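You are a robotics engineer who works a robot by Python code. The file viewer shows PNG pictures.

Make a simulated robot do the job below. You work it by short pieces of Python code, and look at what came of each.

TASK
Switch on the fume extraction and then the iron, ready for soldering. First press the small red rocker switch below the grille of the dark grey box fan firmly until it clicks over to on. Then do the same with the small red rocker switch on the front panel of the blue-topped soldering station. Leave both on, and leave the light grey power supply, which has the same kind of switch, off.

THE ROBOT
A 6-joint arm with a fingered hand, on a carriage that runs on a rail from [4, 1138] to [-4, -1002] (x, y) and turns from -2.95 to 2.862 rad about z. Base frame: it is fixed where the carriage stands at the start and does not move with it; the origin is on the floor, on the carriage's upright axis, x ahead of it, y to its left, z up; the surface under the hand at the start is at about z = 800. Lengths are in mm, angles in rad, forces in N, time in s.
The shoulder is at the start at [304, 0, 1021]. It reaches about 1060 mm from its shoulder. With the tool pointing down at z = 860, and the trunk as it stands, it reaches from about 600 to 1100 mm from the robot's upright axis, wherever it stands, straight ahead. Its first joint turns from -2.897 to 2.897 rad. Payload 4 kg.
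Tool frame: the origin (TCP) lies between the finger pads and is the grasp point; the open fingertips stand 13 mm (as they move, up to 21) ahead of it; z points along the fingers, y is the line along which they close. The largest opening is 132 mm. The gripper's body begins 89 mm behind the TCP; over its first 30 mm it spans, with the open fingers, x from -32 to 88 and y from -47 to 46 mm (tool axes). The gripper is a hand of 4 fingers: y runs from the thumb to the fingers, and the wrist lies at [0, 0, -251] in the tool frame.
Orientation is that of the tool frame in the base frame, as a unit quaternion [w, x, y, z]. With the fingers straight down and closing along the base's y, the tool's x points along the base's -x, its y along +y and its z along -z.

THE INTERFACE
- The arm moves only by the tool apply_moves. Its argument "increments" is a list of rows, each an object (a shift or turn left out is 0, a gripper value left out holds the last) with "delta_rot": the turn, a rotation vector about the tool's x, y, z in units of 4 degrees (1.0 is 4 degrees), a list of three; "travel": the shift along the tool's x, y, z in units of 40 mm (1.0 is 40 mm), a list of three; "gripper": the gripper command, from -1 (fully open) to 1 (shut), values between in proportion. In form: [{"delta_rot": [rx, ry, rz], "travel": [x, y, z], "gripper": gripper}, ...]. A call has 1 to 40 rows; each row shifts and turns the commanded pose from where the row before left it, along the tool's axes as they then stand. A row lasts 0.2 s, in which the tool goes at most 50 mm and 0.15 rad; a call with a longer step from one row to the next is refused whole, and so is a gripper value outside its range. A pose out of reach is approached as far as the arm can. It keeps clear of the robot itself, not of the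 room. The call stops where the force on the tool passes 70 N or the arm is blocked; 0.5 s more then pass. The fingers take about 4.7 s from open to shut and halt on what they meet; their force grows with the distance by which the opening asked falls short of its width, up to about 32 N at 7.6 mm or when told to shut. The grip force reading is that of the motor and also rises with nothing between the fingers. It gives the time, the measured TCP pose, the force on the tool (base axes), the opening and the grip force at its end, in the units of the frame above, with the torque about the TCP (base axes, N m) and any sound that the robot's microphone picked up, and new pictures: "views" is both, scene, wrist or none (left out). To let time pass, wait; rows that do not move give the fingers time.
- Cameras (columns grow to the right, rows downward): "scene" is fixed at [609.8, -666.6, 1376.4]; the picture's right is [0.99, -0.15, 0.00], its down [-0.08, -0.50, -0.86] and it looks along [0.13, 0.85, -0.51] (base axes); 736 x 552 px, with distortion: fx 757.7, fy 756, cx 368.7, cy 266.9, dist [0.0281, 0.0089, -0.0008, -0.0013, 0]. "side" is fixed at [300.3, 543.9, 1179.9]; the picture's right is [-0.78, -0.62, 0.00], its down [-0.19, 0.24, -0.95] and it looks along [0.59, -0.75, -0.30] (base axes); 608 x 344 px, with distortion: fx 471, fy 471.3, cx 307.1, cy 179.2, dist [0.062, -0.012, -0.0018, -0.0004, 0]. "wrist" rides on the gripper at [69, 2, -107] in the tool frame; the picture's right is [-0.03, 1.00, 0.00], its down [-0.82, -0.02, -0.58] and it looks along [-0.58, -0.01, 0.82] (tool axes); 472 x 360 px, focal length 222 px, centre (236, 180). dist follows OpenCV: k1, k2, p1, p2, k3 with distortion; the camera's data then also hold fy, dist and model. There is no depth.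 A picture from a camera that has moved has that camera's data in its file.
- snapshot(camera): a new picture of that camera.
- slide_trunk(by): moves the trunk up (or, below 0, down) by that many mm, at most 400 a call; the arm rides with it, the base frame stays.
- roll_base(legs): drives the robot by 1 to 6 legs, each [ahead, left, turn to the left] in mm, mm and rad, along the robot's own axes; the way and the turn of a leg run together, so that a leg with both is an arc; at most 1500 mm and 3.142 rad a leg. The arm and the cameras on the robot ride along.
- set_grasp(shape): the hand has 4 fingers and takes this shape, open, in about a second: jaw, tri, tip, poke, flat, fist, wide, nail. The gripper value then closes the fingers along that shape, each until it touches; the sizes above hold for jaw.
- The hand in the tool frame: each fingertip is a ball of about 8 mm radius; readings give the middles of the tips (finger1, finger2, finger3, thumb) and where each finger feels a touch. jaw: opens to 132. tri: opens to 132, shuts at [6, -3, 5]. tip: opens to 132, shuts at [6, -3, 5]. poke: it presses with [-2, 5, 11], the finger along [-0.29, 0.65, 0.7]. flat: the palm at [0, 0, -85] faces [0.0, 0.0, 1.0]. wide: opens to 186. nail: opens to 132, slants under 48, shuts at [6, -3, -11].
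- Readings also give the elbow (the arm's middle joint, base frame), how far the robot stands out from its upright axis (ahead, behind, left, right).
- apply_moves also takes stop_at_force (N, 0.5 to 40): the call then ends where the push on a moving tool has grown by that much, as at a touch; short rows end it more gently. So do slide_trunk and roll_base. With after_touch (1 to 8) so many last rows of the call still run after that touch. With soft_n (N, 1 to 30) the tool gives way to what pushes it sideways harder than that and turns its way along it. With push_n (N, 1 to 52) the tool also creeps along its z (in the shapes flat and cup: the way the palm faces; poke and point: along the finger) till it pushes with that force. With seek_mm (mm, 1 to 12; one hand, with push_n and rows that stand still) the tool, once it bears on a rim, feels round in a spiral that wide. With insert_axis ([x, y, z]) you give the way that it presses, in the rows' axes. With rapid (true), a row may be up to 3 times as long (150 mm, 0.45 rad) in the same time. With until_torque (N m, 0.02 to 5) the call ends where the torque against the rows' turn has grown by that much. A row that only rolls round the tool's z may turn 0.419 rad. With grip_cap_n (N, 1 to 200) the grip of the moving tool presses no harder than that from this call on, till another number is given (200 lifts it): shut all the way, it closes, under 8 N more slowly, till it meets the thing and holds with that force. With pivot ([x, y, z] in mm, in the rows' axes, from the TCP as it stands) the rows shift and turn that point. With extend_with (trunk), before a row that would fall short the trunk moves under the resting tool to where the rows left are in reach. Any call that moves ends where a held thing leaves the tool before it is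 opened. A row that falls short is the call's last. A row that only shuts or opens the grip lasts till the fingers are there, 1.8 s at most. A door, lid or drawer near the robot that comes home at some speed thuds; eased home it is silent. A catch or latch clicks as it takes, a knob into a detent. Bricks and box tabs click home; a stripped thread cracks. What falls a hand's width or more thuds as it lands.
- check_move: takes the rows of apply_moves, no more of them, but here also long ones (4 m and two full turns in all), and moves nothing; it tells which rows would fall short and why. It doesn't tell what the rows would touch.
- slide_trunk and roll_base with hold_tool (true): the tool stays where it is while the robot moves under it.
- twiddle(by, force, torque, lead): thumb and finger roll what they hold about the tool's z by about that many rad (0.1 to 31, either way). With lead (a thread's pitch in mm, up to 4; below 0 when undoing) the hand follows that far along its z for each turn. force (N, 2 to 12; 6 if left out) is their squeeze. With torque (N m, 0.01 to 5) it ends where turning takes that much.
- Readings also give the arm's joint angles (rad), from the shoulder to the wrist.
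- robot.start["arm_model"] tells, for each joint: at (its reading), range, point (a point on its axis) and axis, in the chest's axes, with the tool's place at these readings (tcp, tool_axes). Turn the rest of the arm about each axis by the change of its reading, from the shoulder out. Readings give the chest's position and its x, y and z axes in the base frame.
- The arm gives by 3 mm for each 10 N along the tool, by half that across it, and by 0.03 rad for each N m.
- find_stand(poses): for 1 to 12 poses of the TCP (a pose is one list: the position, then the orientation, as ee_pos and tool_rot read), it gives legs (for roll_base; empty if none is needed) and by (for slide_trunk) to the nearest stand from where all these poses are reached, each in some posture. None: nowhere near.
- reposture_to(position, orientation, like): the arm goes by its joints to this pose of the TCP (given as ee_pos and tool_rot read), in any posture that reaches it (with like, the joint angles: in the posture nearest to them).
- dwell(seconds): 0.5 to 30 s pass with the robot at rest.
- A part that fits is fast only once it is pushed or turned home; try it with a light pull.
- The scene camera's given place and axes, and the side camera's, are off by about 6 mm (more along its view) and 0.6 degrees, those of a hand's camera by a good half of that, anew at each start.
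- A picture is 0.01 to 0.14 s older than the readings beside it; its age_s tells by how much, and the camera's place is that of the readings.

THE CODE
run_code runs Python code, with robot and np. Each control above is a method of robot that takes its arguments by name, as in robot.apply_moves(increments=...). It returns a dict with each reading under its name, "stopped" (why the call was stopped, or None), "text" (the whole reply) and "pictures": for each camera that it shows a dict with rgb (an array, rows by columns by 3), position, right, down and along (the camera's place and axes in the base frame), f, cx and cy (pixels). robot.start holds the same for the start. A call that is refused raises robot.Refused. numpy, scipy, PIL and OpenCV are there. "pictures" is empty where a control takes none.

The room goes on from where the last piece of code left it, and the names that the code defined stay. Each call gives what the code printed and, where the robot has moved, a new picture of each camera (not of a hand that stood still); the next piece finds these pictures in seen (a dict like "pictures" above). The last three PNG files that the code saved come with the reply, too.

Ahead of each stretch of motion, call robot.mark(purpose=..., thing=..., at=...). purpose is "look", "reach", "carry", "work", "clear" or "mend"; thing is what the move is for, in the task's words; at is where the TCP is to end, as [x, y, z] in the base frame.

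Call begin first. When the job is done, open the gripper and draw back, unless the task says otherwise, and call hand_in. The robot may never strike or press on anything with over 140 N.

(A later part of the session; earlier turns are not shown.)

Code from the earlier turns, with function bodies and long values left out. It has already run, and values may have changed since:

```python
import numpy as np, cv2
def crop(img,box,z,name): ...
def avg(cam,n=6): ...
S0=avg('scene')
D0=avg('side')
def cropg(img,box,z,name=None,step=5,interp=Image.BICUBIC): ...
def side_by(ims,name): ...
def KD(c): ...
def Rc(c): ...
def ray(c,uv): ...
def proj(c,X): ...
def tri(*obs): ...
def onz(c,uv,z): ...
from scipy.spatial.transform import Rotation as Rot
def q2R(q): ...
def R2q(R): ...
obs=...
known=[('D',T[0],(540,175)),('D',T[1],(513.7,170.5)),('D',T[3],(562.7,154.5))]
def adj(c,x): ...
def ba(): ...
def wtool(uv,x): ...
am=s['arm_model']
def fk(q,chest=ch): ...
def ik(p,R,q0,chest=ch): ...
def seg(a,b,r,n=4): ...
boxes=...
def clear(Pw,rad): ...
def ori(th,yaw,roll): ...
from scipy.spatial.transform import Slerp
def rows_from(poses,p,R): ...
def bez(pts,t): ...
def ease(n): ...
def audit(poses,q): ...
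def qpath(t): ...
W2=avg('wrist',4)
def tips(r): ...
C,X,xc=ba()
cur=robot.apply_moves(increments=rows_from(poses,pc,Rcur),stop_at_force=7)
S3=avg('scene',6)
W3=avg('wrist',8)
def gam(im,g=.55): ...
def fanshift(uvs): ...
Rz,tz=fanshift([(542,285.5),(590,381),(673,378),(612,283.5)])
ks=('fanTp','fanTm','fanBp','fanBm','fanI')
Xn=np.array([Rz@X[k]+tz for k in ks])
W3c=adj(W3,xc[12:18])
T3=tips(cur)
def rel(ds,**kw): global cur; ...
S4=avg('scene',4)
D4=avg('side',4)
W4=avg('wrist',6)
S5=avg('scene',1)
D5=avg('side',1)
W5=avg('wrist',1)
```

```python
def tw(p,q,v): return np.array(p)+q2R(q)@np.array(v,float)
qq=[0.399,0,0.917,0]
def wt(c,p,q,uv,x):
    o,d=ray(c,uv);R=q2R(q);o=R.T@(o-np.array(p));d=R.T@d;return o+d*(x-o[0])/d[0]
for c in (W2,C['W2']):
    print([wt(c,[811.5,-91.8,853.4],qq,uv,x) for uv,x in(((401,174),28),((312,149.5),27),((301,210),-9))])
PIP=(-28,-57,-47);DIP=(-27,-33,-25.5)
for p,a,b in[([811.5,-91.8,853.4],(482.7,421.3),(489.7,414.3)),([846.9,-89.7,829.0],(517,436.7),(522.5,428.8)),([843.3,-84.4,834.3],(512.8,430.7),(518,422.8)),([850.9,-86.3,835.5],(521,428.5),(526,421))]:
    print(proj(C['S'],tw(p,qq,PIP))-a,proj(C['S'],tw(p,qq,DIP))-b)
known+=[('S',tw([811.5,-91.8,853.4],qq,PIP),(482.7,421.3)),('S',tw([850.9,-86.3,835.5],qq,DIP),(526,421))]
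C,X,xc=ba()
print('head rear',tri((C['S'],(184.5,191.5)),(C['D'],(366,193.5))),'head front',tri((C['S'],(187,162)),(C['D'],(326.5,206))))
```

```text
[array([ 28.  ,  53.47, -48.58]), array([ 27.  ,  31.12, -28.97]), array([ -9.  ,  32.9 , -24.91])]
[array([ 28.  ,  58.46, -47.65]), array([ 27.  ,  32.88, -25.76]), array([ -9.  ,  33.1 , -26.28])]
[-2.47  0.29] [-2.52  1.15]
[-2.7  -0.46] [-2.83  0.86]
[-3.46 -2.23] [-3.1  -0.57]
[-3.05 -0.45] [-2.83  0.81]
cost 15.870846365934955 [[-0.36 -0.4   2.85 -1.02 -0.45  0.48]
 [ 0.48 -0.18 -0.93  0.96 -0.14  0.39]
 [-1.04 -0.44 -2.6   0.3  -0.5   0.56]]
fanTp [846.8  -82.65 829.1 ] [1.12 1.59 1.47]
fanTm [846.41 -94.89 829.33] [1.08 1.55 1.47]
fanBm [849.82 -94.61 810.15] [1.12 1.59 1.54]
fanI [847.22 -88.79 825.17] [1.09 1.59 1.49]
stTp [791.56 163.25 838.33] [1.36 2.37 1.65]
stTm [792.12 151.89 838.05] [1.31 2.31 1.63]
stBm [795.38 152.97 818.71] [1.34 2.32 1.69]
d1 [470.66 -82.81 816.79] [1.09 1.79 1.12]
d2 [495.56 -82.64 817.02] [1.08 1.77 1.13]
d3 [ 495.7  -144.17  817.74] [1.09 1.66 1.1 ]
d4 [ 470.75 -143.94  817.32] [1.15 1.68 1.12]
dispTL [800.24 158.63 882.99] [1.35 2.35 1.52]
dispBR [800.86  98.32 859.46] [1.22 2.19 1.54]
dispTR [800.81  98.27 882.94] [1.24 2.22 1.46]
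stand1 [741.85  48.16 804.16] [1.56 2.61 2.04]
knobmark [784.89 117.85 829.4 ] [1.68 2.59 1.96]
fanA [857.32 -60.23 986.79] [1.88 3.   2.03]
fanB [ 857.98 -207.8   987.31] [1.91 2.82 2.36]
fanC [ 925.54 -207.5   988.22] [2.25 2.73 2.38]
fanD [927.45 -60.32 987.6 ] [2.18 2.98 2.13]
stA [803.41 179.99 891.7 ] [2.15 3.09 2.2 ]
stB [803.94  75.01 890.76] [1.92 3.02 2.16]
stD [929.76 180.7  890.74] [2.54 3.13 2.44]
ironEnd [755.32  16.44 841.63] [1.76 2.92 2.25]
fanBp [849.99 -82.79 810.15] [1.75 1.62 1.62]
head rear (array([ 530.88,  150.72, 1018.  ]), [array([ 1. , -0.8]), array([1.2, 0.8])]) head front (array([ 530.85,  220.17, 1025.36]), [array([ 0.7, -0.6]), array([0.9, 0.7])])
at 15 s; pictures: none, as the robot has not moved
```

```python
TIP=np.array([0.3,0.4,4.8])
H=[]
for sx,sy in [(1,1),(-1,1),(-1,-1)]:
    H+=seg((18*sx,30*sy,-85),(18*sx,58*sy,-47.5),11.5)+seg((18*sx,58*sy,-47.5),(18*sx,33*sy,-26),10.5)+seg((18*sx,33*sy,-26),(18*sx,10.5*sy,-33),9.5)
H+=seg((18,-28,-85),(16,-28,-34),11)+seg((16,-28,-34),(8,-11,-10),9)
for x in(-35,35):
    for y in(-47,0,47):
        for z in(-89,-138):H.append((x,y,z,2))
H+=[(x,y,z,2) for x in(55,88,-58) for y in(-25,0,25) for z in(-89,-130)]
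H+=[(0,0,-150,34),(0,0,-175,36),(0,0,-200,46)]
H=np.array(H)
boxes.update({'st':((798,72,798),(932,183,893)),'knob':((781,101,823),(801,128,850)),'bhead':((517,138,930),(546,235,1029)),'bottle':((503,135,798),(560,213,930)),
 'fan':((858,-212,798),(945,-58,990)),'iron':((735,3,798),(900,30,852)),'psu':((820,-350,798),(980,-241,895))})
def armpts(q):
    P_,R_,pts=fk(q);w=pts[5];u=pts[4]-w;u/=np.linalg.norm(u)
    Rq=np.eye(3)
    for i in range(5): Rq=Rq@Rot.from_rotvec(np.array(am['axis'][i])*(q[i]-am['at'][i])).as_matrix()
    a=Rq@np.array(am['axis'][5]);b=np.cross(a,u);o=[]
    for h in(-42,0,42):
        for t in np.linspace(0,2*np.pi,16,endpoint=False):o.append(w+a*h+43*(np.cos(t)*u+np.sin(t)*b))
        for l,wd in((40,30),(80,40),(140,42),(220,48)):
            for sg in(-1,0,1):o.append(w+a*h+u*l+b*wd*sg)
    return np.array(o)
def cl(P_,R_,q):
    q,cost=ik(P_,R_,q);A=armpts(q)
    return q,clear(np.vstack([P_+H[:,:3]@R_.T,A]),np.r_[H[:,3],np.zeros(len(A))])
qs=np.array([-.5,.45,0,2.38,.9,-.5,-2.1])
for o in [(50,0,0),(53,0,0),(55,0,0),(52,-5,-4),(52,-10,-8),(54,-10,-8),(50,-20,-17),(52,-20,-17),(47,-30,-27),(52,5,4)]:
    Rs=ori(*o);print(o)
    for tp in ([772,157.5,850],[776,157.5,839],[784,157.5,841]):
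        q,c=cl(np.array(tp)-Rs@TIP,Rs,qs);print('  ',tp,q,{a:round(b) for a,b in c.items() if b<45})
```

```text
(50, 0, 0)
   [772, 157.5, 850] [-0.48  0.4   0.    2.47  0.72 -0.47 -1.85] {'st': 21, 'knob': 22, 'bhead': 16}
   [776, 157.5, 839] [-0.47  0.43  0.    2.46  0.67 -0.49 -1.81] {'table': 37, 'st': 17, 'knob': 16, 'bhead': 21, 'cord': 41}
   [784, 157.5, 841] [-0.46  0.43  0.    2.44  0.68 -0.47 -1.83] {'table': 39, 'st': 9, 'knob': 13, 'bhead': 27, 'cord': 43}
(53, 0, 0)
   [772, 157.5, 850] [-0.46  0.38  0.    2.44  0.8  -0.39 -1.95] {'st': 19, 'knob': 22, 'bhead': 22}
   [776, 157.5, 839] [-0.46  0.42  0.    2.43  0.75 -0.4  -1.9 ] {'table': 38, 'st': 15, 'knob': 16, 'bhead': 26, 'cord': 43}
   [784, 157.5, 841] [-0.45  0.42  0.    2.41  0.76 -0.39 -1.92] {'table': 40, 'st': 7, 'knob': 13, 'bhead': 33, 'cord': 45}
(55, 0, 0)
   [772, 157.5, 850] [-0.45  0.38  0.    2.42  0.87 -0.33 -2.04] {'st': 18, 'knob': 22, 'bhead': 28}
   [776, 157.5, 839] [-0.45  0.41  0.    2.41  0.81 -0.35 -1.97] {'table': 39, 'st': 14, 'knob': 15, 'bhead': 31, 'cord': 44}
   [784, 157.5, 841] [-0.44  0.42  0.    2.39  0.83 -0.34 -2.01] {'table': 41, 'st': 6, 'knob': 13, 'bhead': 39}
(52, -5, -4)
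   [772, 157.5, 850] [-0.5   0.4   0.    2.43  0.95 -0.43 -2.06] {'st': 20, 'knob': 23, 'bhead': 15}
   [776, 157.5, 839] [-0.5   0.43  0.    2.42  0.9  -0.45 -2.01] {'table': 38, 'st': 16, 'knob': 17, 'bhead': 19, 'cord': 45}
   [784, 157.5, 841] [-0.49  0.43  0.    2.4   0.92 -0.43 -2.04] {'table': 40, 'st': 9, 'knob': 14, 'bhead': 27}
(52, -10, -8)
   [772, 157.5, 850] [-0.53  0.41  0.    2.41  1.13 -0.46 -2.2 ] {'st': 19, 'knob': 24, 'bhead': 15}
   [776, 157.5, 839] [-0.53  0.44  0.    2.4   1.08 -0.47 -2.15] {'table': 39, 'st': 16, 'knob': 19, 'bhead': 19}
   [784, 157.5, 841] [-0.52  0.44  0.    2.38  1.09 -0.46 -2.18] {'table': 41, 'st': 9, 'knob': 15, 'bhead': 26}
(54, -10, -8)
   [772, 157.5, 850] [-0.52  0.4   0.    2.39  1.2  -0.41 -2.29] {'st': 18, 'knob': 24, 'bhead': 23}
   [776, 157.5, 839] [-0.51  0.43  0.    2.38  1.14 -0.42 -2.23] {'table': 39, 'st': 15, 'knob': 19, 'bhead': 25}
   [784, 157.5, 841] [-0.5   0.43  0.    2.36  1.16 -0.41 -2.26] {'table': 41, 'st': 8, 'knob': 14, 'bhead': 33}
(50, -20, -17)
   [772, 157.5, 850] [-0.6   0.44  0.    2.36  1.38 -0.56 -2.4 ] {'st': 19, 'knob': 25, 'bhead': 14}
   [776, 157.5, 839] [-0.59  0.47  0.    2.36  1.34 -0.56 -2.35] {'table': 36, 'st': 16, 'knob': 21, 'bhead': 17}
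   [784, 157.5, 841] [-0.58  0.47  0.    2.34  1.35 -0.56 -2.38] {'table': 38, 'st': 8, 'knob': 16, 'bhead': 25}
(52, -20, -17)
   [772, 157.5, 850] [-0.58  0.43  0.    2.35  1.44 -0.52 -2.47] {'st': 18, 'knob': 25, 'bhead': 22}
   [776, 157.5, 839] [-0.58  0.46  0.    2.34  1.39 -0.52 -2.42] {'table': 37, 'st': 15, 'knob': 21, 'bhead': 24}
   [784, 157.5, 841] [-0.57  0.47  0.    2.32  1.41 -0.52 -2.45] {'table': 39, 'st': 7, 'knob': 16, 'bhead': 32}
(47, -30, -27)
   [772, 157.5, 850] [-0.66  0.49  0.    2.31  1.58 -0.68 -2.57] {'table': 42, 'st': 19, 'knob': 27, 'bhead': 23}
   [776, 157.5, 839] [-0.65  0.52  0.    2.3   1.55 -0.68 -2.53] {'table': 31, 'st': 16, 'knob': 23, 'bhead': 23}
   [784, 157.5, 841] [-0.64  0.52  0.    2.28  1.56 -0.68 -2.56] {'table': 33, 'st': 9, 'knob': 18, 'bhead': 30}
(52, 5, 4)
   [772, 157.5, 850] [-0.43  0.38  0.    2.47  0.57 -0.4  -1.76] {'st': 19, 'knob': 21, 'bhead': 31}
   [776, 157.5, 839] [-0.43  0.42  0.    2.46  0.53 -0.42 -1.72] {'table': 37, 'st': 15, 'knob': 14, 'bhead': 32, 'cord': 40}
   [784, 157.5, 841] [-0.42  0.42  0.    2.44  0.54 -0.4  -1.74] {'table': 39, 'st': 7, 'knob': 12, 'bhead': 40, 'cord': 42}
at 15 s; pictures: none, as the robot has not moved
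```

```python
Rs=ori(52,3,2)
pc,Rcur=np.array(cur['ee_pos']),q2R(cur['tool_rot']);t0=pc+Rcur@TIP
sl=Slerp([0,1],Rot.from_matrix([Rcur,Rs]))
ctrl=[t0,[790,-84,845],[780,-70,945],[768,157.5,915],[772,157.5,861]]
poses=[]
for t in ease(18):
    a=np.clip((t-.12)/.65,0,1);a=3*a*a-2*a**3
    R_=sl(a).as_matrix();poses.append((bez(ctrl,t)-R_@TIP,R_))
q=np.array(cur['joint angles'])
for P_,R_ in poses:
    q,c=cl(P_,R_,q);print(np.round(P_+R_@TIP),q,{a:round(b) for a,b in c.items() if b<45})
rows=rows_from(poses,pc,Rcur)
print(max(np.linalg.norm(x['travel']) for x in rows)*40)
print(robot.check_move(increments=rows)['text'])
```

```text
[849. -86. 833.] [ 0.24  0.53  0.    2.4  -0.31 -0.61 -1.48] {'table': 30, 'fan': 8, 'scale': 39, 'stand': 39, 'iron': 20, 'cord': 45}
[841. -85. 836.] [ 0.24  0.52  0.    2.42 -0.31 -0.62 -1.48] {'table': 33, 'fan': 16, 'scale': 33, 'stand': 41, 'iron': 20}
[832. -84. 841.] [ 0.24  0.49  0.    2.44 -0.31 -0.62 -1.48] {'table': 38, 'fan': 25, 'scale': 28, 'stand': 45, 'iron': 20}
[822. -81. 849.] [ 0.24  0.46  0.    2.47 -0.31 -0.62 -1.48] {'fan': 35, 'scale': 29, 'iron': 21}
[813. -75. 859.] [ 0.23  0.42  0.    2.5  -0.31 -0.6  -1.47] {'fan': 45, 'scale': 38, 'iron': 25}
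[804. -65. 870.] [ 0.21  0.37  0.    2.52 -0.3  -0.55 -1.46] {'iron': 31}
[796. -50. 882.] [ 0.17  0.31  0.    2.53 -0.28 -0.49 -1.45] {'iron': 34}
[789. -29. 892.] [ 0.11  0.26  0.    2.54 -0.23 -0.41 -1.45] {'iron': 40}
[784.  -3. 900.] [ 0.03  0.22  0.    2.53 -0.12 -0.34 -1.48] {}
[779.  26. 905.] [-0.06  0.2   0.    2.53  0.04 -0.28 -1.57] {}
[776.  57. 906.] [-0.15  0.19  0.    2.51  0.27 -0.25 -1.72] {'st': 41}
[774.  86. 903.] [-0.24  0.21  0.    2.5   0.5  -0.25 -1.87] {'st': 33}
[772. 112. 897.] [-0.32  0.23  0.    2.49  0.65 -0.27 -1.95] {'st': 33}
[772. 132. 889.] [-0.38  0.26  0.    2.47  0.72 -0.3  -1.97] {'st': 32, 'knob': 43}
[771. 146. 880.] [-0.42  0.29  0.    2.46  0.75 -0.33 -1.96] {'st': 27, 'knob': 36, 'bhead': 39}
[771. 154. 872.] [-0.44  0.32  0.    2.46  0.74 -0.35 -1.94] {'st': 23, 'knob': 31, 'bhead': 33}
[772. 157. 865.] [-0.45  0.34  0.    2.46  0.72 -0.37 -1.91] {'st': 20, 'knob': 28, 'bhead': 31}
[772. 158. 861.] [-0.45  0.35  0.    2.46  0.7  -0.38 -1.88] {'st': 19, 'knob': 26, 'bhead': 30}
30.876573621281356
every row is in reach
fingertips at the last pose, as now bent (base frame): [[736.0, 167.0, 881.0], [764.0, 167.0, 903.0], [764.0, 145.0, 903.0], [773.0, 158.0, 862.0]]
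at 17 s; pictures: scene, wrist, side
```

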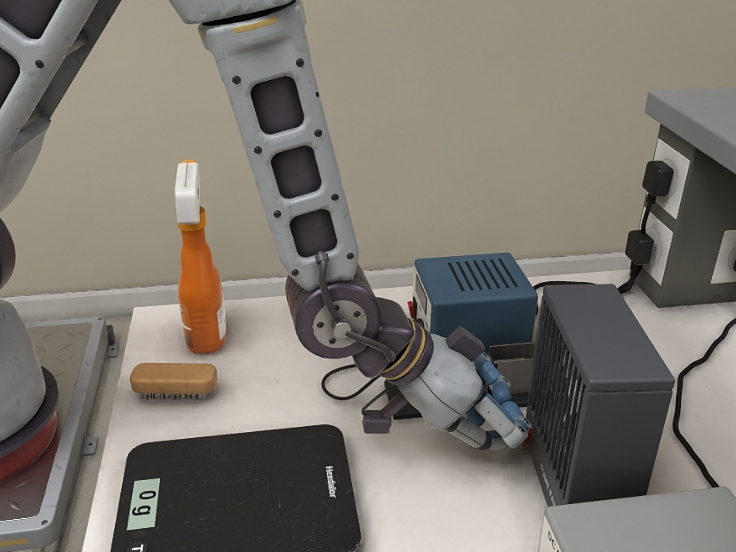

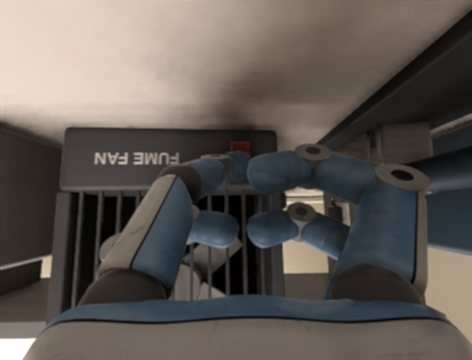

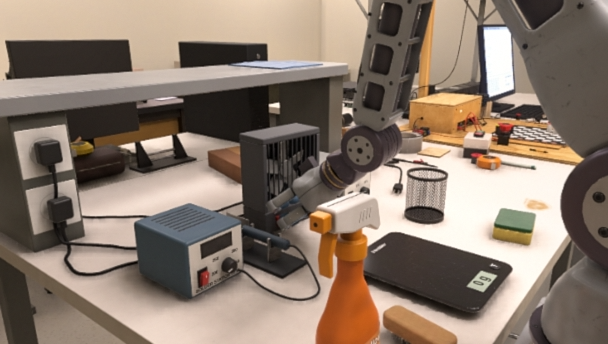

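```python
robot.mark(purpose='reach',thing='red rocker switch of the soldering station',at=poses[-1][0].tolist())
cur=robot.apply_moves(increments=rows);print(cur['text'])
S6=avg('scene',3);D6=avg('side',3);W6=avg('wrist',3)
T6=tips(cur);print(T6)
W6c=adj(W6,xc[12:18])
print(proj(W6c,[X[k] for k in('stTp','stTm','stBm')]))
print(proj(C['S'],[tw(cur['ee_pos'],cur['tool_rot'],v) for v in(PIP,DIP,TIP)]),proj(C['D'],T6[3]))
side_by([cropg(gam(W6['rgb'],.75),(190,100,290,190),10,step=5)],'a.png')
side_by([cropg(S6['rgb'],(365,255,440,335),8,step=10),cropg(D6['rgb'],(185,235,245,295),11,step=10)],'b.png')
side_by([cropg(S6['rgb'],(505,412,540,457),16,step=5),cropg(D6['rgb'],(262,200,297,245),16,step=5)],'c.png')
```

```text
clock: 22.2
ee_pos: [771.4, 157.2, 866.1]
tool_rot: [0.326, -0.008, 0.945, 0.013]
contact_force: [0.2, 0.4, -0.3]
ft_torque: [0.0, -0.02, 0.01]
opening: 0.1
grasp_force: 0.1
shape: poke
fingertips: [[17.8, 10.7, -33.6], [-18.5, 10.4, -33.2], [-18.2, -11.2, -33.1], [1.3, -0.3, 5.1]]
joint angles: [-0.449, 0.353, 0.0, 2.454, 0.717, -0.377, -1.899]
elbow: [469.7, 80.1, 1404.9]
joints allow a turn about the tool's z of: [4.887, -1.047]
trunk travel left (down, up): [-336.0, 292.0]
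robot x, y, heading: [4.7, 2.3, -0.002]
stands out: [787.0, 300.0, 1369.0, 1232.0]
chest position: [304.0, 0.1, 1021.4]
chest axes: [[1.0, 0.0, 0.0], [0.0, 1.0, 0.0], [0.0, 0.0, 1.0]]
[[736.43 166.78 881.77]
 [765.26 166.73 903.84]
 [765.59 145.14 903.16]
 [773.53 157.04 861.28]]
[[245.13 145.81]
 [229.75 146.22]
 [230.6  125.31]]
[[398.34 274.06]
 [403.8  275.28]
 [394.96 289.03]] [213.82 262.87]
at 28 s; pictures: scene, wrist, side, a.png, b.png, c.png
```

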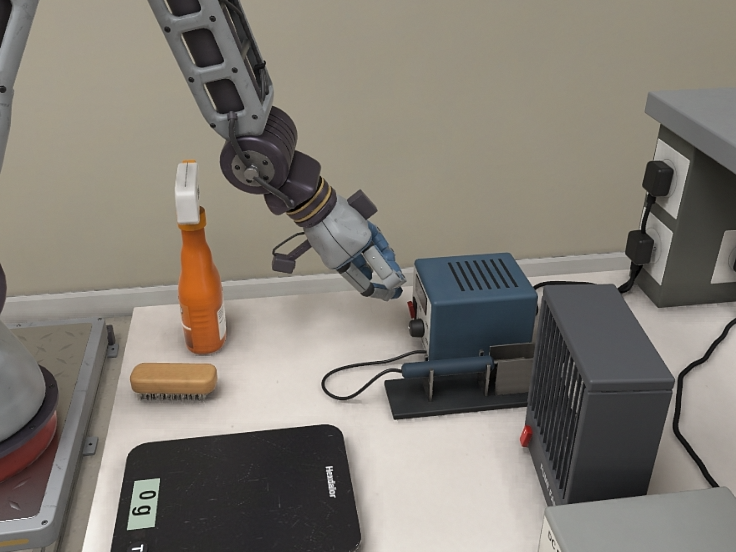

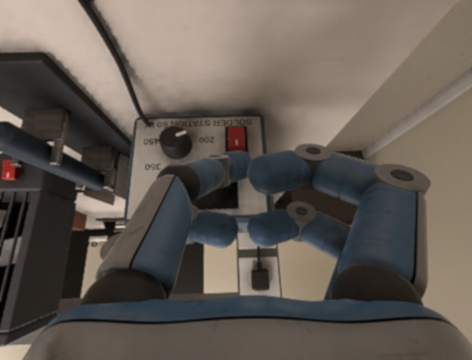

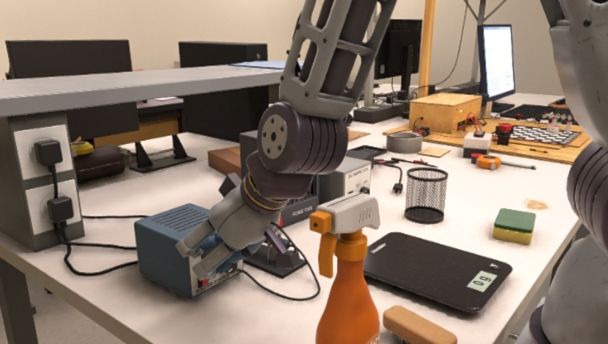

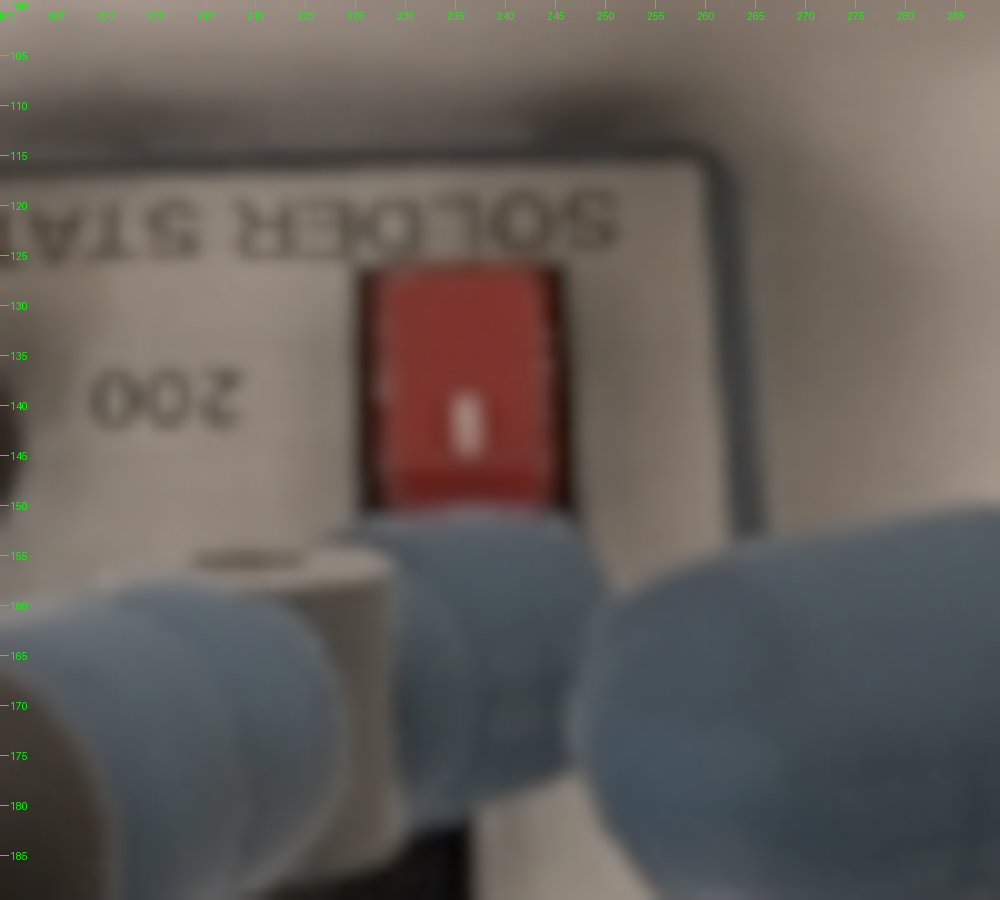

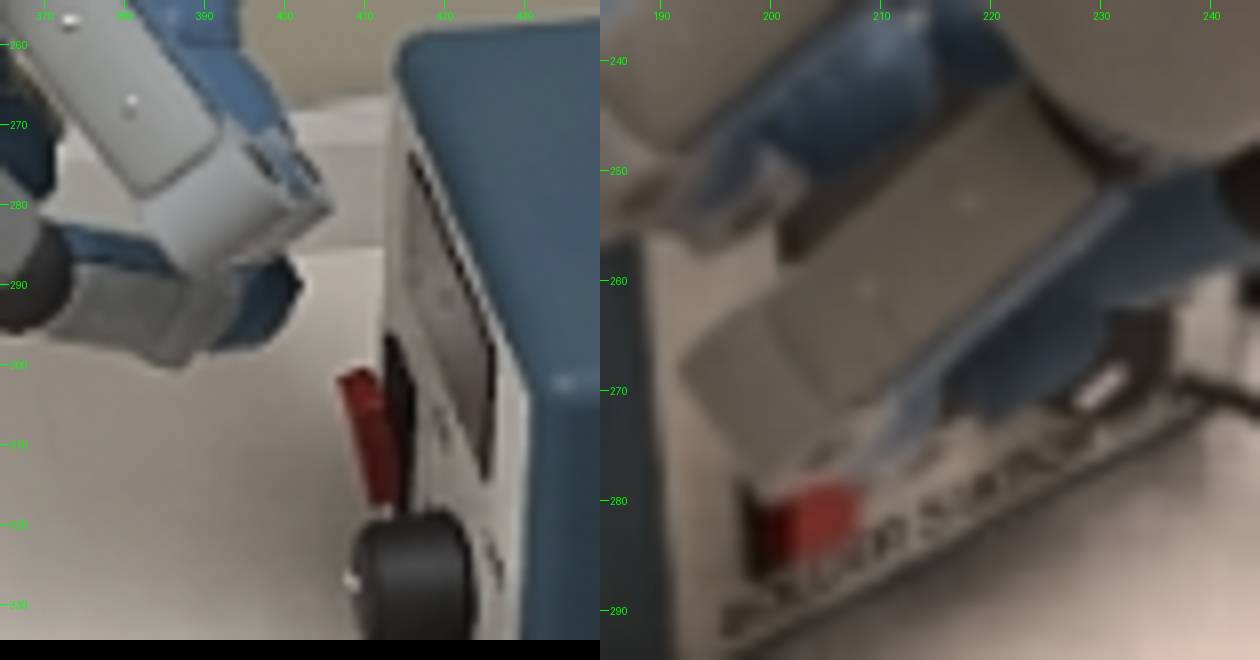

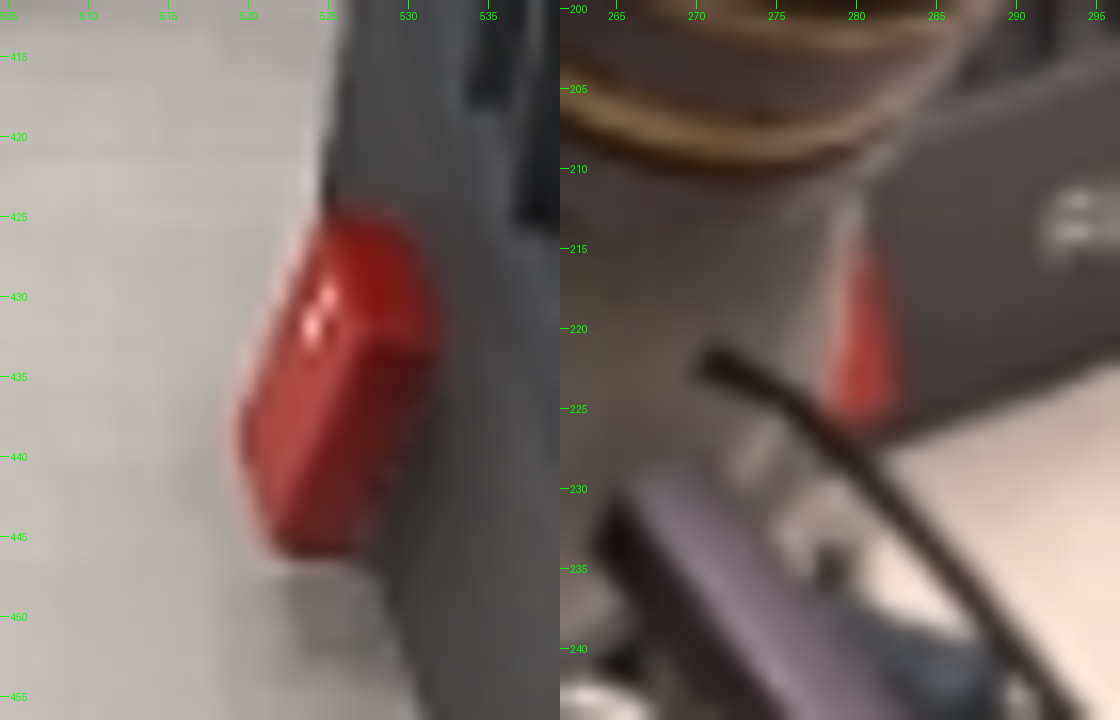

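```python
robot.mark(purpose='reach',thing='red rocker switch of the soldering station',at=(np.array(cur['ee_pos'])+[5,-1,-23]).tolist())
rel([(.3,-.3,-6),(.7,-.4,-8),(1.5,-.3,-6),(1.5,0,-2.5),(1,0,-.5)])
S7=avg('scene',2);W7=avg('wrist',1)
side_by([cropg(gam(W7['rgb'],.75),(215,125,265,195),11,step=5),cropg(S7['rgb'],(385,280,430,330),15,step=5)],'a.png')
```

```text
tip [777.73 155.34 838.48] F [0.3, -0.5, 0.3] touch None stopped None []
at 32 s; pictures: scene, wrist, side, a.png
```

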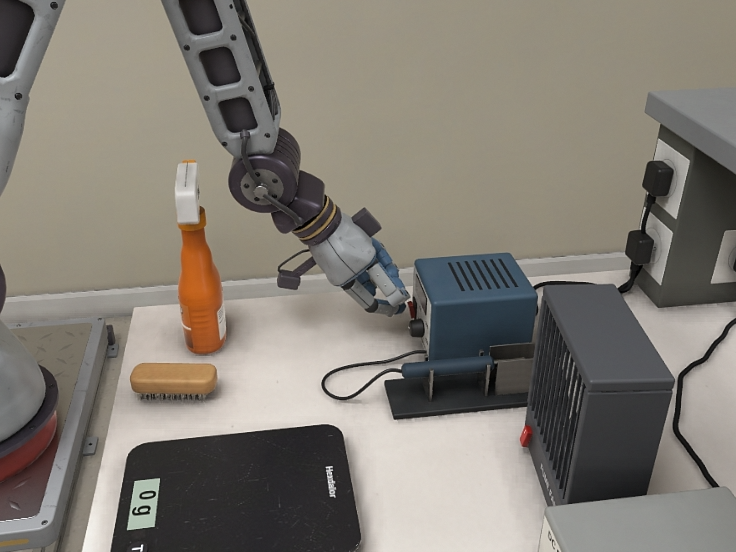

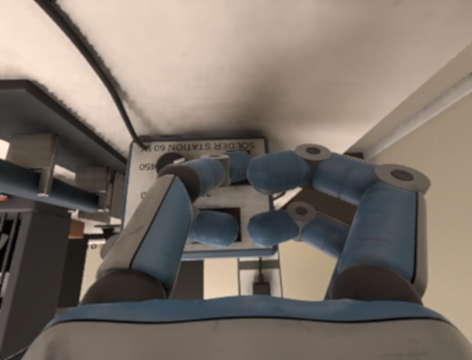

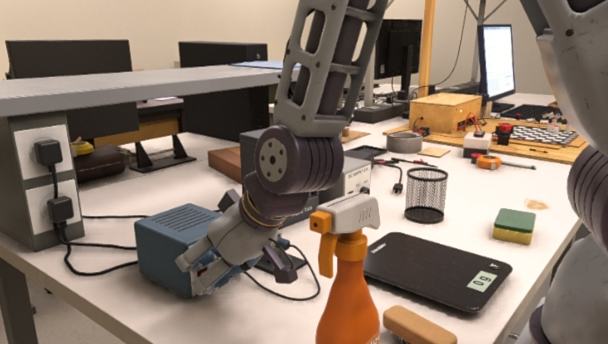

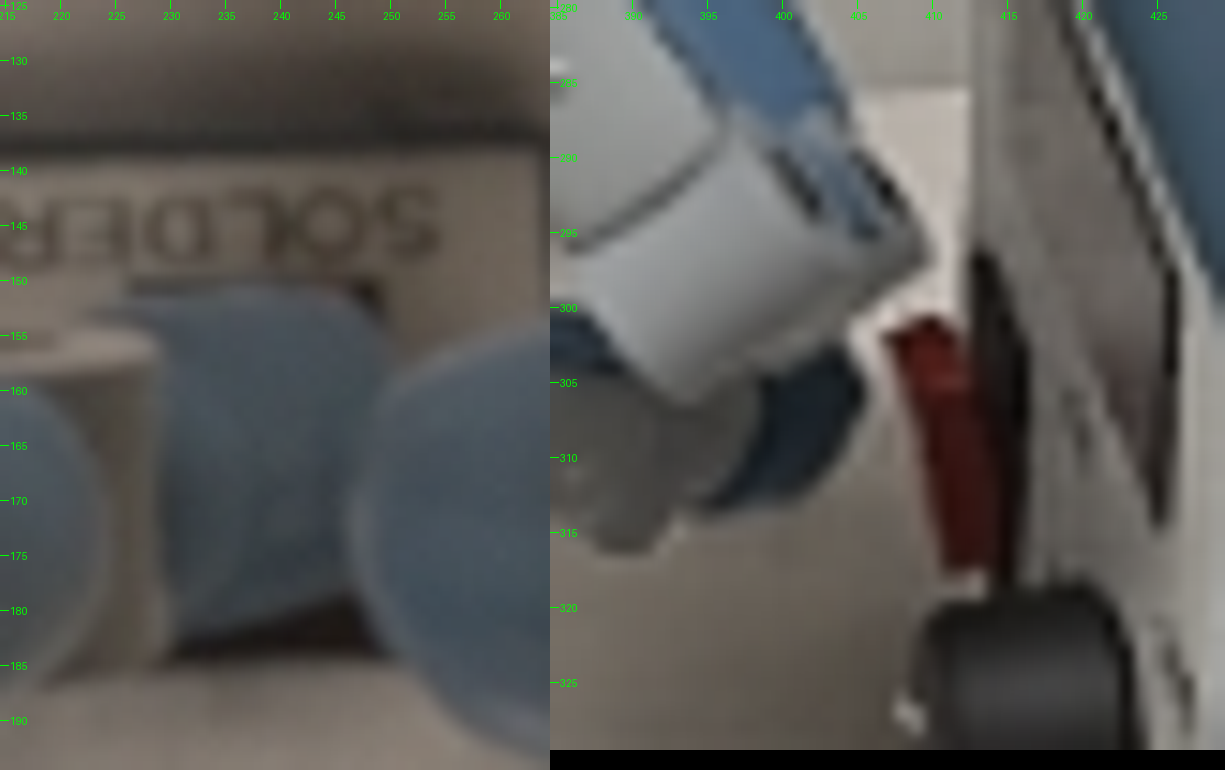

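```python
robot.mark(purpose='work',thing='red rocker switch of the soldering station',at=(np.array(cur['ee_pos'])+[8.2,0,3]).tolist())
rel([(1.7,0,.6),(1.7,0,.6)]+[(1.2,0,.45)]*4+[(0,0,0)]*2,stop_at_force=8)
print(cur['text'])
S8=avg('scene',1);D8=avg('side',1);W8=avg('wrist',1)
side_by([cropg(gam(W8['rgb'],.75),(215,125,265,195),11,step=5),cropg(S8['rgb'],(385,280,430,330),15,step=5)],'a.png')
```

```text
tip [783.   156.03 842.27] F [-6.9, -0.5, 0.5] touch [None, None, None, [-7.4, 1.0, 11.8]] stopped None ['heard: click']
clock: 34.9
ee_pos: [780.9, 156.2, 847.1]
tool_rot: [0.324, -0.007, 0.946, 0.012]
contact_force: [-6.9, -0.5, 0.5]
mean force: [-6.95, -1.17, 0.55]
ft_torque: [-0.03, 0.02, 0.0]
opening: 0.1
grasp_force: 0.2
shape: poke
fingertips: [[17.8, 10.7, -33.6], [-18.5, 10.4, -33.2], [-18.2, -11.2, -33.1], [1.3, -0.3, 5.1]]
touch: [-, -, -, [-7.4, 1.0, 11.8]]
joint angles: [-0.433, 0.417, 0.0, 2.429, 0.632, -0.401, -1.822]
elbow: [493.3, 86.4, 1393.6]
joints allow a turn about the tool's z of: [4.712, -1.222]
trunk travel left (down, up): [-336.0, 292.0]
robot x, y, heading: [4.7, 2.3, -0.002]
stands out: [798.0, 300.0, 1369.0, 1232.0]
chest position: [303.9, 0.1, 1021.4]
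chest axes: [[1.0, 0.0, 0.0002], [0.0, 1.0, 0.0], [-0.0002, 0.0, 1.0]]
heard: click
at 37 s; pictures: scene, wrist, side, a.png
```

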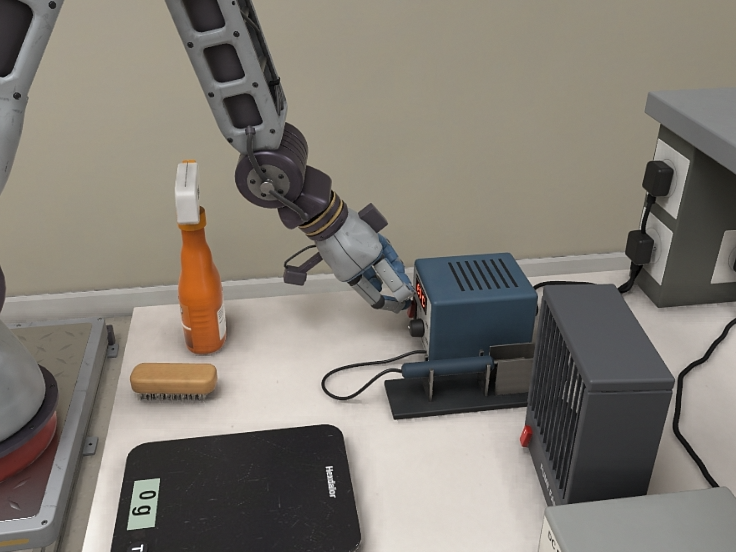

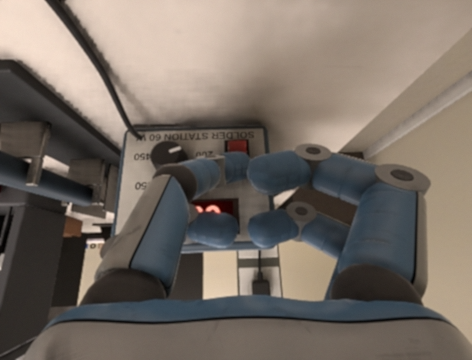

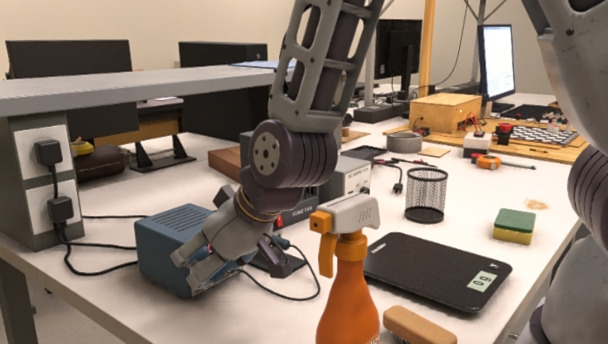

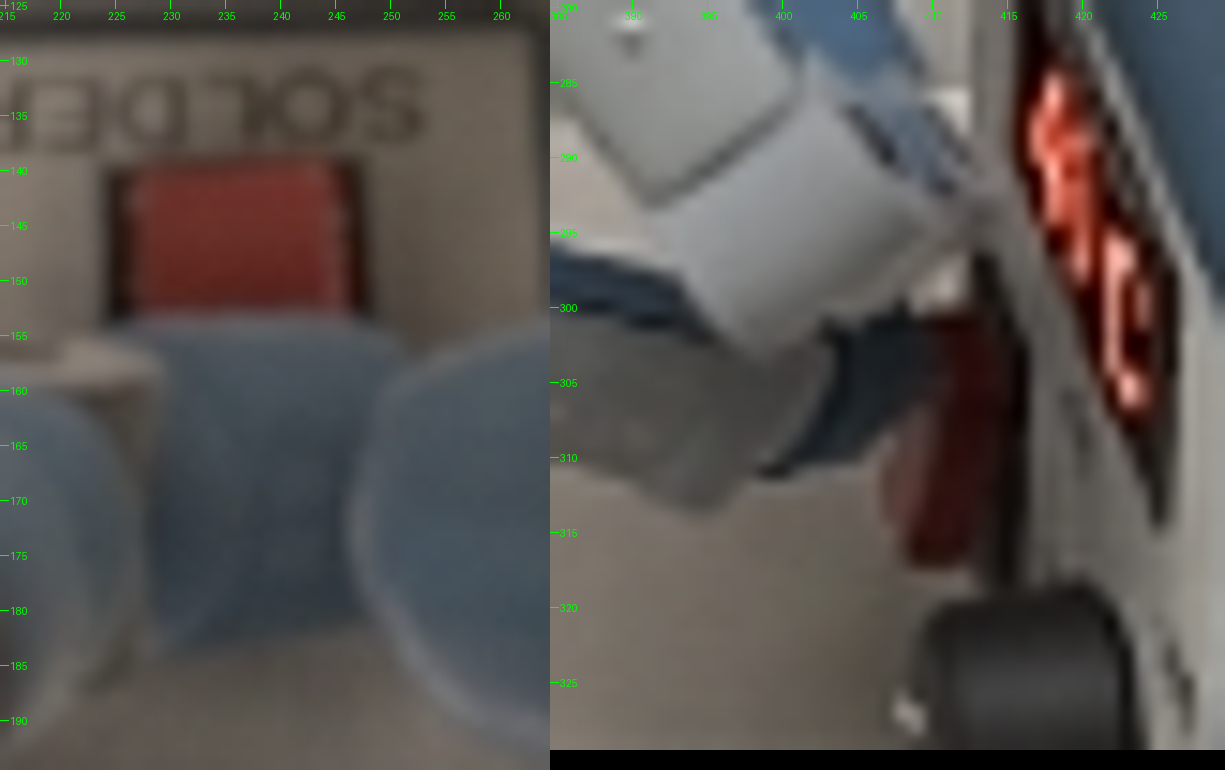

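```python
Re=ori(60,0,0)
pc,Rcur=np.array(cur['ee_pos']),q2R(cur['tool_rot']);t0=pc+Rcur@TIP
sl=Slerp([0,1],Rot.from_matrix([Rcur,Re]))
t1=t0+[-9,0,1]
poses=[(pc+[-4,0,0],Rcur),(pc+[-9,0,1],Rcur)]
ctrl=[t1,[768,155,930],[755,70,985],[735,-35,1000]]
for t in ease(12):
    a=np.clip((t-.2)/.8,0,1);R_=sl(a).as_matrix();poses.append((bez(ctrl,t)-R_@TIP,R_))
q=np.array(cur['joint angles']);ok=True
for i,(P_,R_) in enumerate(poses):
    q,c=cl(P_,R_,q);print(np.round(P_+R_@TIP),q,{a:round(b) for a,b in c.items() if b<45});ok&=min(c.values())>10 and c['bhead']>22
rows=rows_from(poses,pc,Rcur)
ck=robot.check_move(increments=rows)['text'];print(ck,ok)
if ok and 'every row is in reach' in ck and abs(q[4])<1.6:
    robot.mark(purpose='clear',thing='red rocker switch of the soldering station',at=poses[-1][0].tolist())
    cur=robot.apply_moves(increments=rows);print(cur['text'])
    if cur['stopped'] is None:
        cur=robot.set_grasp(shape='jaw');print(cur['text'])
```

```text
[780. 157. 843.] [-0.44  0.41  0.    2.44  0.64 -0.4  -1.82] {'table': 42, 'st': 12, 'knob': 14, 'bhead': 35, 'cord': 45}
[775. 157. 844.] [-0.44  0.4   0.    2.45  0.64 -0.41 -1.82] {'table': 43, 'st': 17, 'knob': 18, 'bhead': 31}
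[774. 156. 853.] [-0.44  0.38  0.    2.45  0.68 -0.39 -1.86] {'st': 17, 'knob': 20, 'bhead': 30}
[772. 154. 868.] [-0.44  0.33  0.    2.45  0.75 -0.36 -1.94] {'st': 20, 'knob': 28, 'bhead': 32}
[770. 148. 887.] [-0.43  0.27  0.    2.46  0.83 -0.31 -2.04] {'st': 32, 'knob': 43, 'bhead': 37}
[768. 137. 908.] [-0.4   0.21  0.    2.45  1.01 -0.25 -2.25] {'st': 41}
[764. 121. 929.] [-0.36  0.14  0.    2.45  1.31 -0.19 -2.59] {}
[760. 100. 949.] [-0.3   0.08  0.    2.44  1.76 -0.15 -3.1 ] {}
[755.  74. 965.] [-0.22  0.02  0.    2.44  2.32 -0.15 -3.71] {}
[750.  47. 978.] [-0.14 -0.03  0.    2.43  2.76 -0.18 -4.22] {}
[745.  19. 988.] [-0.06 -0.06  0.    2.43  3.03 -0.22 -4.56] {}
[741.  -5. 994.] [ 0.02 -0.08  0.    2.42  3.2  -0.26 -4.78] {}
[737. -24. 998.] [ 0.08 -0.09  0.    2.41  3.29 -0.29 -4.92] {}
[ 735.  -35. 1000.] [ 0.12 -0.09  0.    2.41  3.33 -0.31 -5.  ] {}
would fall short: row 9, 10, 11, 12, 14 (row 9: joint 6 at its end (1 is at the shoulder); short by 28.0 mm and 0.017 rad; another posture of the arm reaches the last pose; with extend_with the robot looks for a place from which the rows are in reach)
fingertips at the last pose, as now bent (base frame): [[703.0, -25.0, 1022.0], [734.0, -25.0, 1040.0], [734.0, -47.0, 1040.0], [737.0, -36.0, 998.0]] True
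at 39 s; pictures: scene, wrist, side
```

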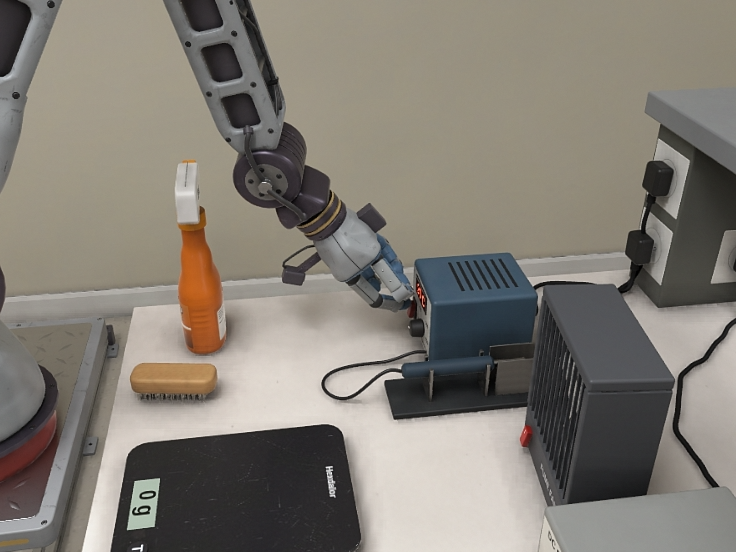

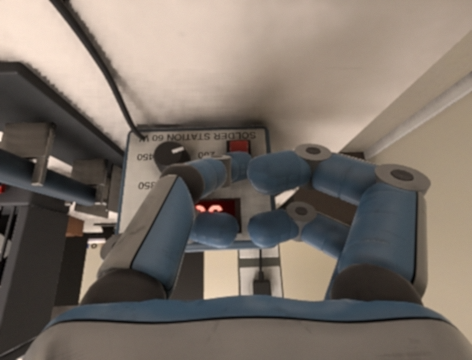

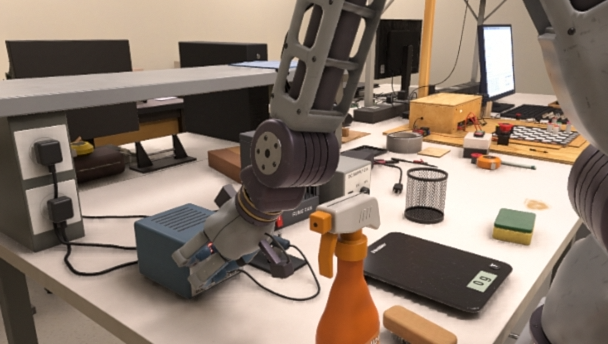

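```python
Re=ori(46,0,0)
sl=Slerp([0,1],Rot.from_matrix([Rcur,Re]))
poses=[(pc+[-4,0,0],Rcur),(pc+[-9,0,1],Rcur)]
ctrl=[t1,[770,152,910],[766,80,945],[775,-10,975]]
for t in ease(11):
    a=np.clip((t-.3)/.7,0,1);R_=sl(a).as_matrix();poses.append((bez(ctrl,t)-R_@TIP,R_))
q=np.array(cur['joint angles']);ok=True
for i,(P_,R_) in enumerate(poses):
    q,c=cl(P_,R_,q);print(np.round(P_+R_@TIP),q,{a:round(b) for a,b in c.items() if b<45});ok&=min(c.values())>10 and c['bhead']>22 and abs(q[4])<1.2
rows=rows_from(poses,pc,Rcur)
ck=robot.check_move(increments=rows)['text'];print(ck,ok)
if ok and 'every row is in reach' in ck:
    robot.mark(purpose='clear',thing='red rocker switch of the soldering station',at=poses[-1][0].tolist())
    cur=robot.apply_moves(increments=rows);print(cur['text'])
    if cur['stopped'] is None:
        cur=robot.set_grasp(shape='jaw');print(cur['text'])
```

```text
[780. 157. 843.] [-0.44  0.41  0.    2.44  0.64 -0.4  -1.82] {'table': 42, 'st': 12, 'knob': 14, 'bhead': 35, 'cord': 45}
[775. 157. 844.] [-0.44  0.4   0.    2.45  0.64 -0.41 -1.82] {'table': 43, 'st': 17, 'knob': 18, 'bhead': 31}
[774. 156. 852.] [-0.44  0.38  0.    2.45  0.67 -0.39 -1.85] {'st': 17, 'knob': 19, 'bhead': 31}
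[773. 153. 865.] [-0.44  0.34  0.    2.46  0.72 -0.36 -1.91] {'st': 19, 'knob': 25, 'bhead': 33}
[772. 146. 881.] [-0.42  0.29  0.    2.46  0.78 -0.32 -1.99] {'st': 27, 'knob': 36, 'bhead': 38}
[771. 134. 898.] [-0.39  0.24  0.    2.47  0.83 -0.29 -2.07] {'st': 35}
[770. 116. 915.] [-0.35  0.19  0.    2.48  0.82 -0.27 -2.1 ] {'st': 43}
[770.  94. 931.] [-0.29  0.13  0.    2.5   0.76 -0.24 -2.1 ] {}
[770.  68. 944.] [-0.21  0.09  0.    2.52  0.64 -0.22 -2.04] {}
[771.  43. 956.] [-0.14  0.06  0.    2.52  0.45 -0.19 -1.92] {}
[772.  19. 965.] [-0.06  0.03  0.    2.53  0.22 -0.17 -1.74] {}
[774.   1. 971.] [ 0.    0.02  0.    2.52 -0.01 -0.16 -1.56] {}
[775. -10. 975.] [ 0.04  0.01  0.    2.52 -0.16 -0.16 -1.44] {}
every row is in reach
fingertips at the last pose, as now bent (base frame): [[738.0, 0.0, 988.0], [764.0, 0.0, 1013.0], [764.0, -22.0, 1013.0], [777.0, -11.0, 972.0]] True
clock: 45.0
ee_pos: [774.7, -9.3, 975.6]
tool_rot: [0.375, 0.004, 0.927, 0.002]
contact_force: [-0.1, -1.0, 0.0]
ft_torque: [0.02, 0.01, 0.0]
opening: 0.1
grasp_force: 0.1
shape: poke
fingertips: [[17.8, 10.7, -33.6], [-18.5, 10.4, -33.2], [-18.2, -11.2, -33.1], [-0.1, -0.4, 5.9]]
joint angles: [0.037, 0.023, 0.0, 2.52, -0.164, -0.171, -1.429]
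elbow: [355.0, -2.8, 1442.8]
joints allow a turn about the tool's z of: [4.538, -1.571]
trunk travel left (down, up): [-336.0, 292.0]
robot x, y, heading: [4.7, 2.3, -0.002]
stands out: [791.0, 300.0, 1369.0, 1232.0]
chest position: [304.0, 0.1, 1021.4]
chest axes: [[1.0, 0.0, 0.0], [0.0, 1.0, 0.0], [0.0, 0.0, 1.0]]
clock: 46.2
ee_pos: [774.8, -9.4, 975.6]
tool_rot: [0.375, 0.004, 0.927, 0.002]
contact_force: [0.4, -0.6, 0.6]
ft_torque: [0.02, 0.0, 0.01]
opening: 128.4
grasp_force: 0.0
shape: jaw
fingertips: [[18.6, 71.4, 5.8], [-17.6, 71.1, 6.6], [-17.5, -71.7, 5.7], [17.4, -72.2, 5.9]]
joint angles: [0.037, 0.023, 0.0, 2.52, -0.159, -0.171, -1.435]
elbow: [355.0, -2.8, 1442.8]
trunk travel left (down, up): [-336.0, 292.0]
robot x, y, heading: [4.7, 2.3, -0.002]
stands out: [803.0, 300.0, 1369.0, 1232.0]
chest position: [304.0, 0.1, 1021.4]
chest axes: [[1.0, 0.0, 0.0], [0.0, 1.0, 0.0], [0.0, 0.0, 1.0]]
at 47 s; pictures: scene, wrist, side
```

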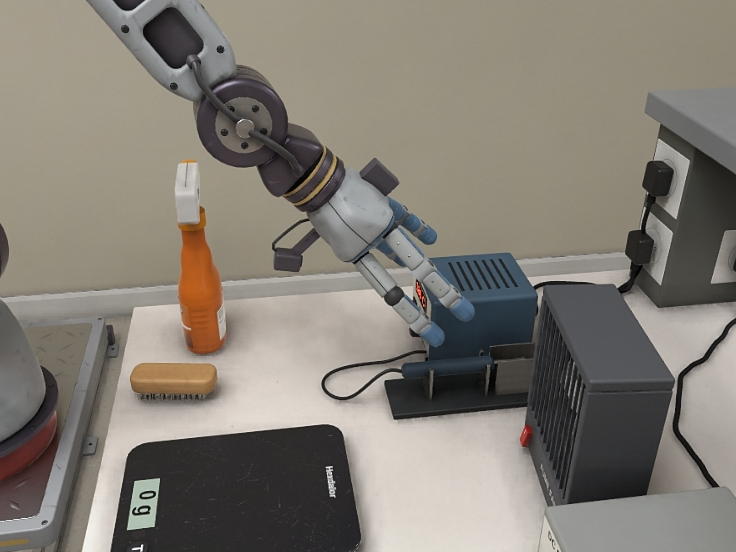

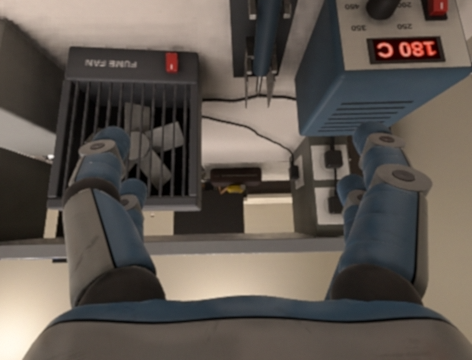

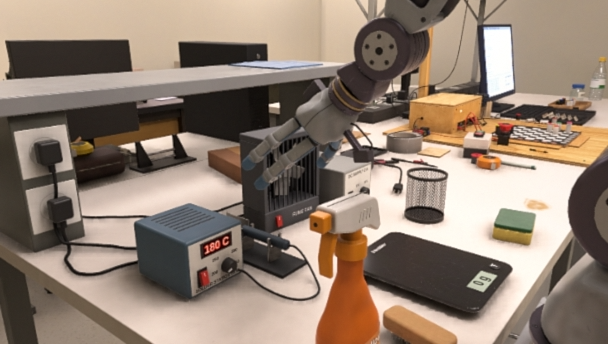

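```python
Wa=avg('wrist',1);S9=avg('scene',2);Wb=avg('wrist',1);D9=avg('side',3)
side_by([cropg(D0['rgb'],(180,150,390,305),3,step=20),cropg(D9['rgb'],(180,150,390,305),3,step=20)],'a.png')
side_by([cropg(gam(Wa['rgb']),(50,40,210,215),3,step=20),cropg(gam(Wb['rgb']),(50,40,210,215),3,step=20)],'b.png')
side_by([cropg(D0['rgb'],(187,250,242,300),11),cropg(D9['rgb'],(187,250,242,300),11)],'c.png')
for nm,(x0,y0,x1,y1) in {'bottle':(170,200,235,355),'station':(470,248,520,300),'stand':(380,365,500,420),'scale':(120,420,360,550),'psu':(540,510,730,550)}.items():
    g=lambda I:cv2.cvtColor(I['rgb'],cv2.COLOR_RGB2GRAY)[y0:y1,x0:x1].astype(np.float32)
    print(nm,cv2.phaseCorrelate(g(S0),g(S9)))
x0,y0,x1,y1=545,275,680,400;print('fan since first press',cv2.phaseCorrelate(g(S3),g(S9)))
```

```text
bottle ((0.017277682194446697, 0.047295981248637986), 0.9819240659061406)
station ((0.1627128497049135, 0.028098994676504674), 0.9756694246221471)
stand ((0.04261861300764025, 7.978796755736539e-06), 0.9872854383786519)
scale ((0.020919819609716228, 0.5025986459786651), 0.98992922441459)
psu ((0.37551729992664207, 0.3438968485103189), 0.6085258004566033)
fan since first press ((0.9080404856847366, 0.3995188315682938), 0.9745168561017071)
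at 52 s; pictures: a.png, b.png, c.png
```

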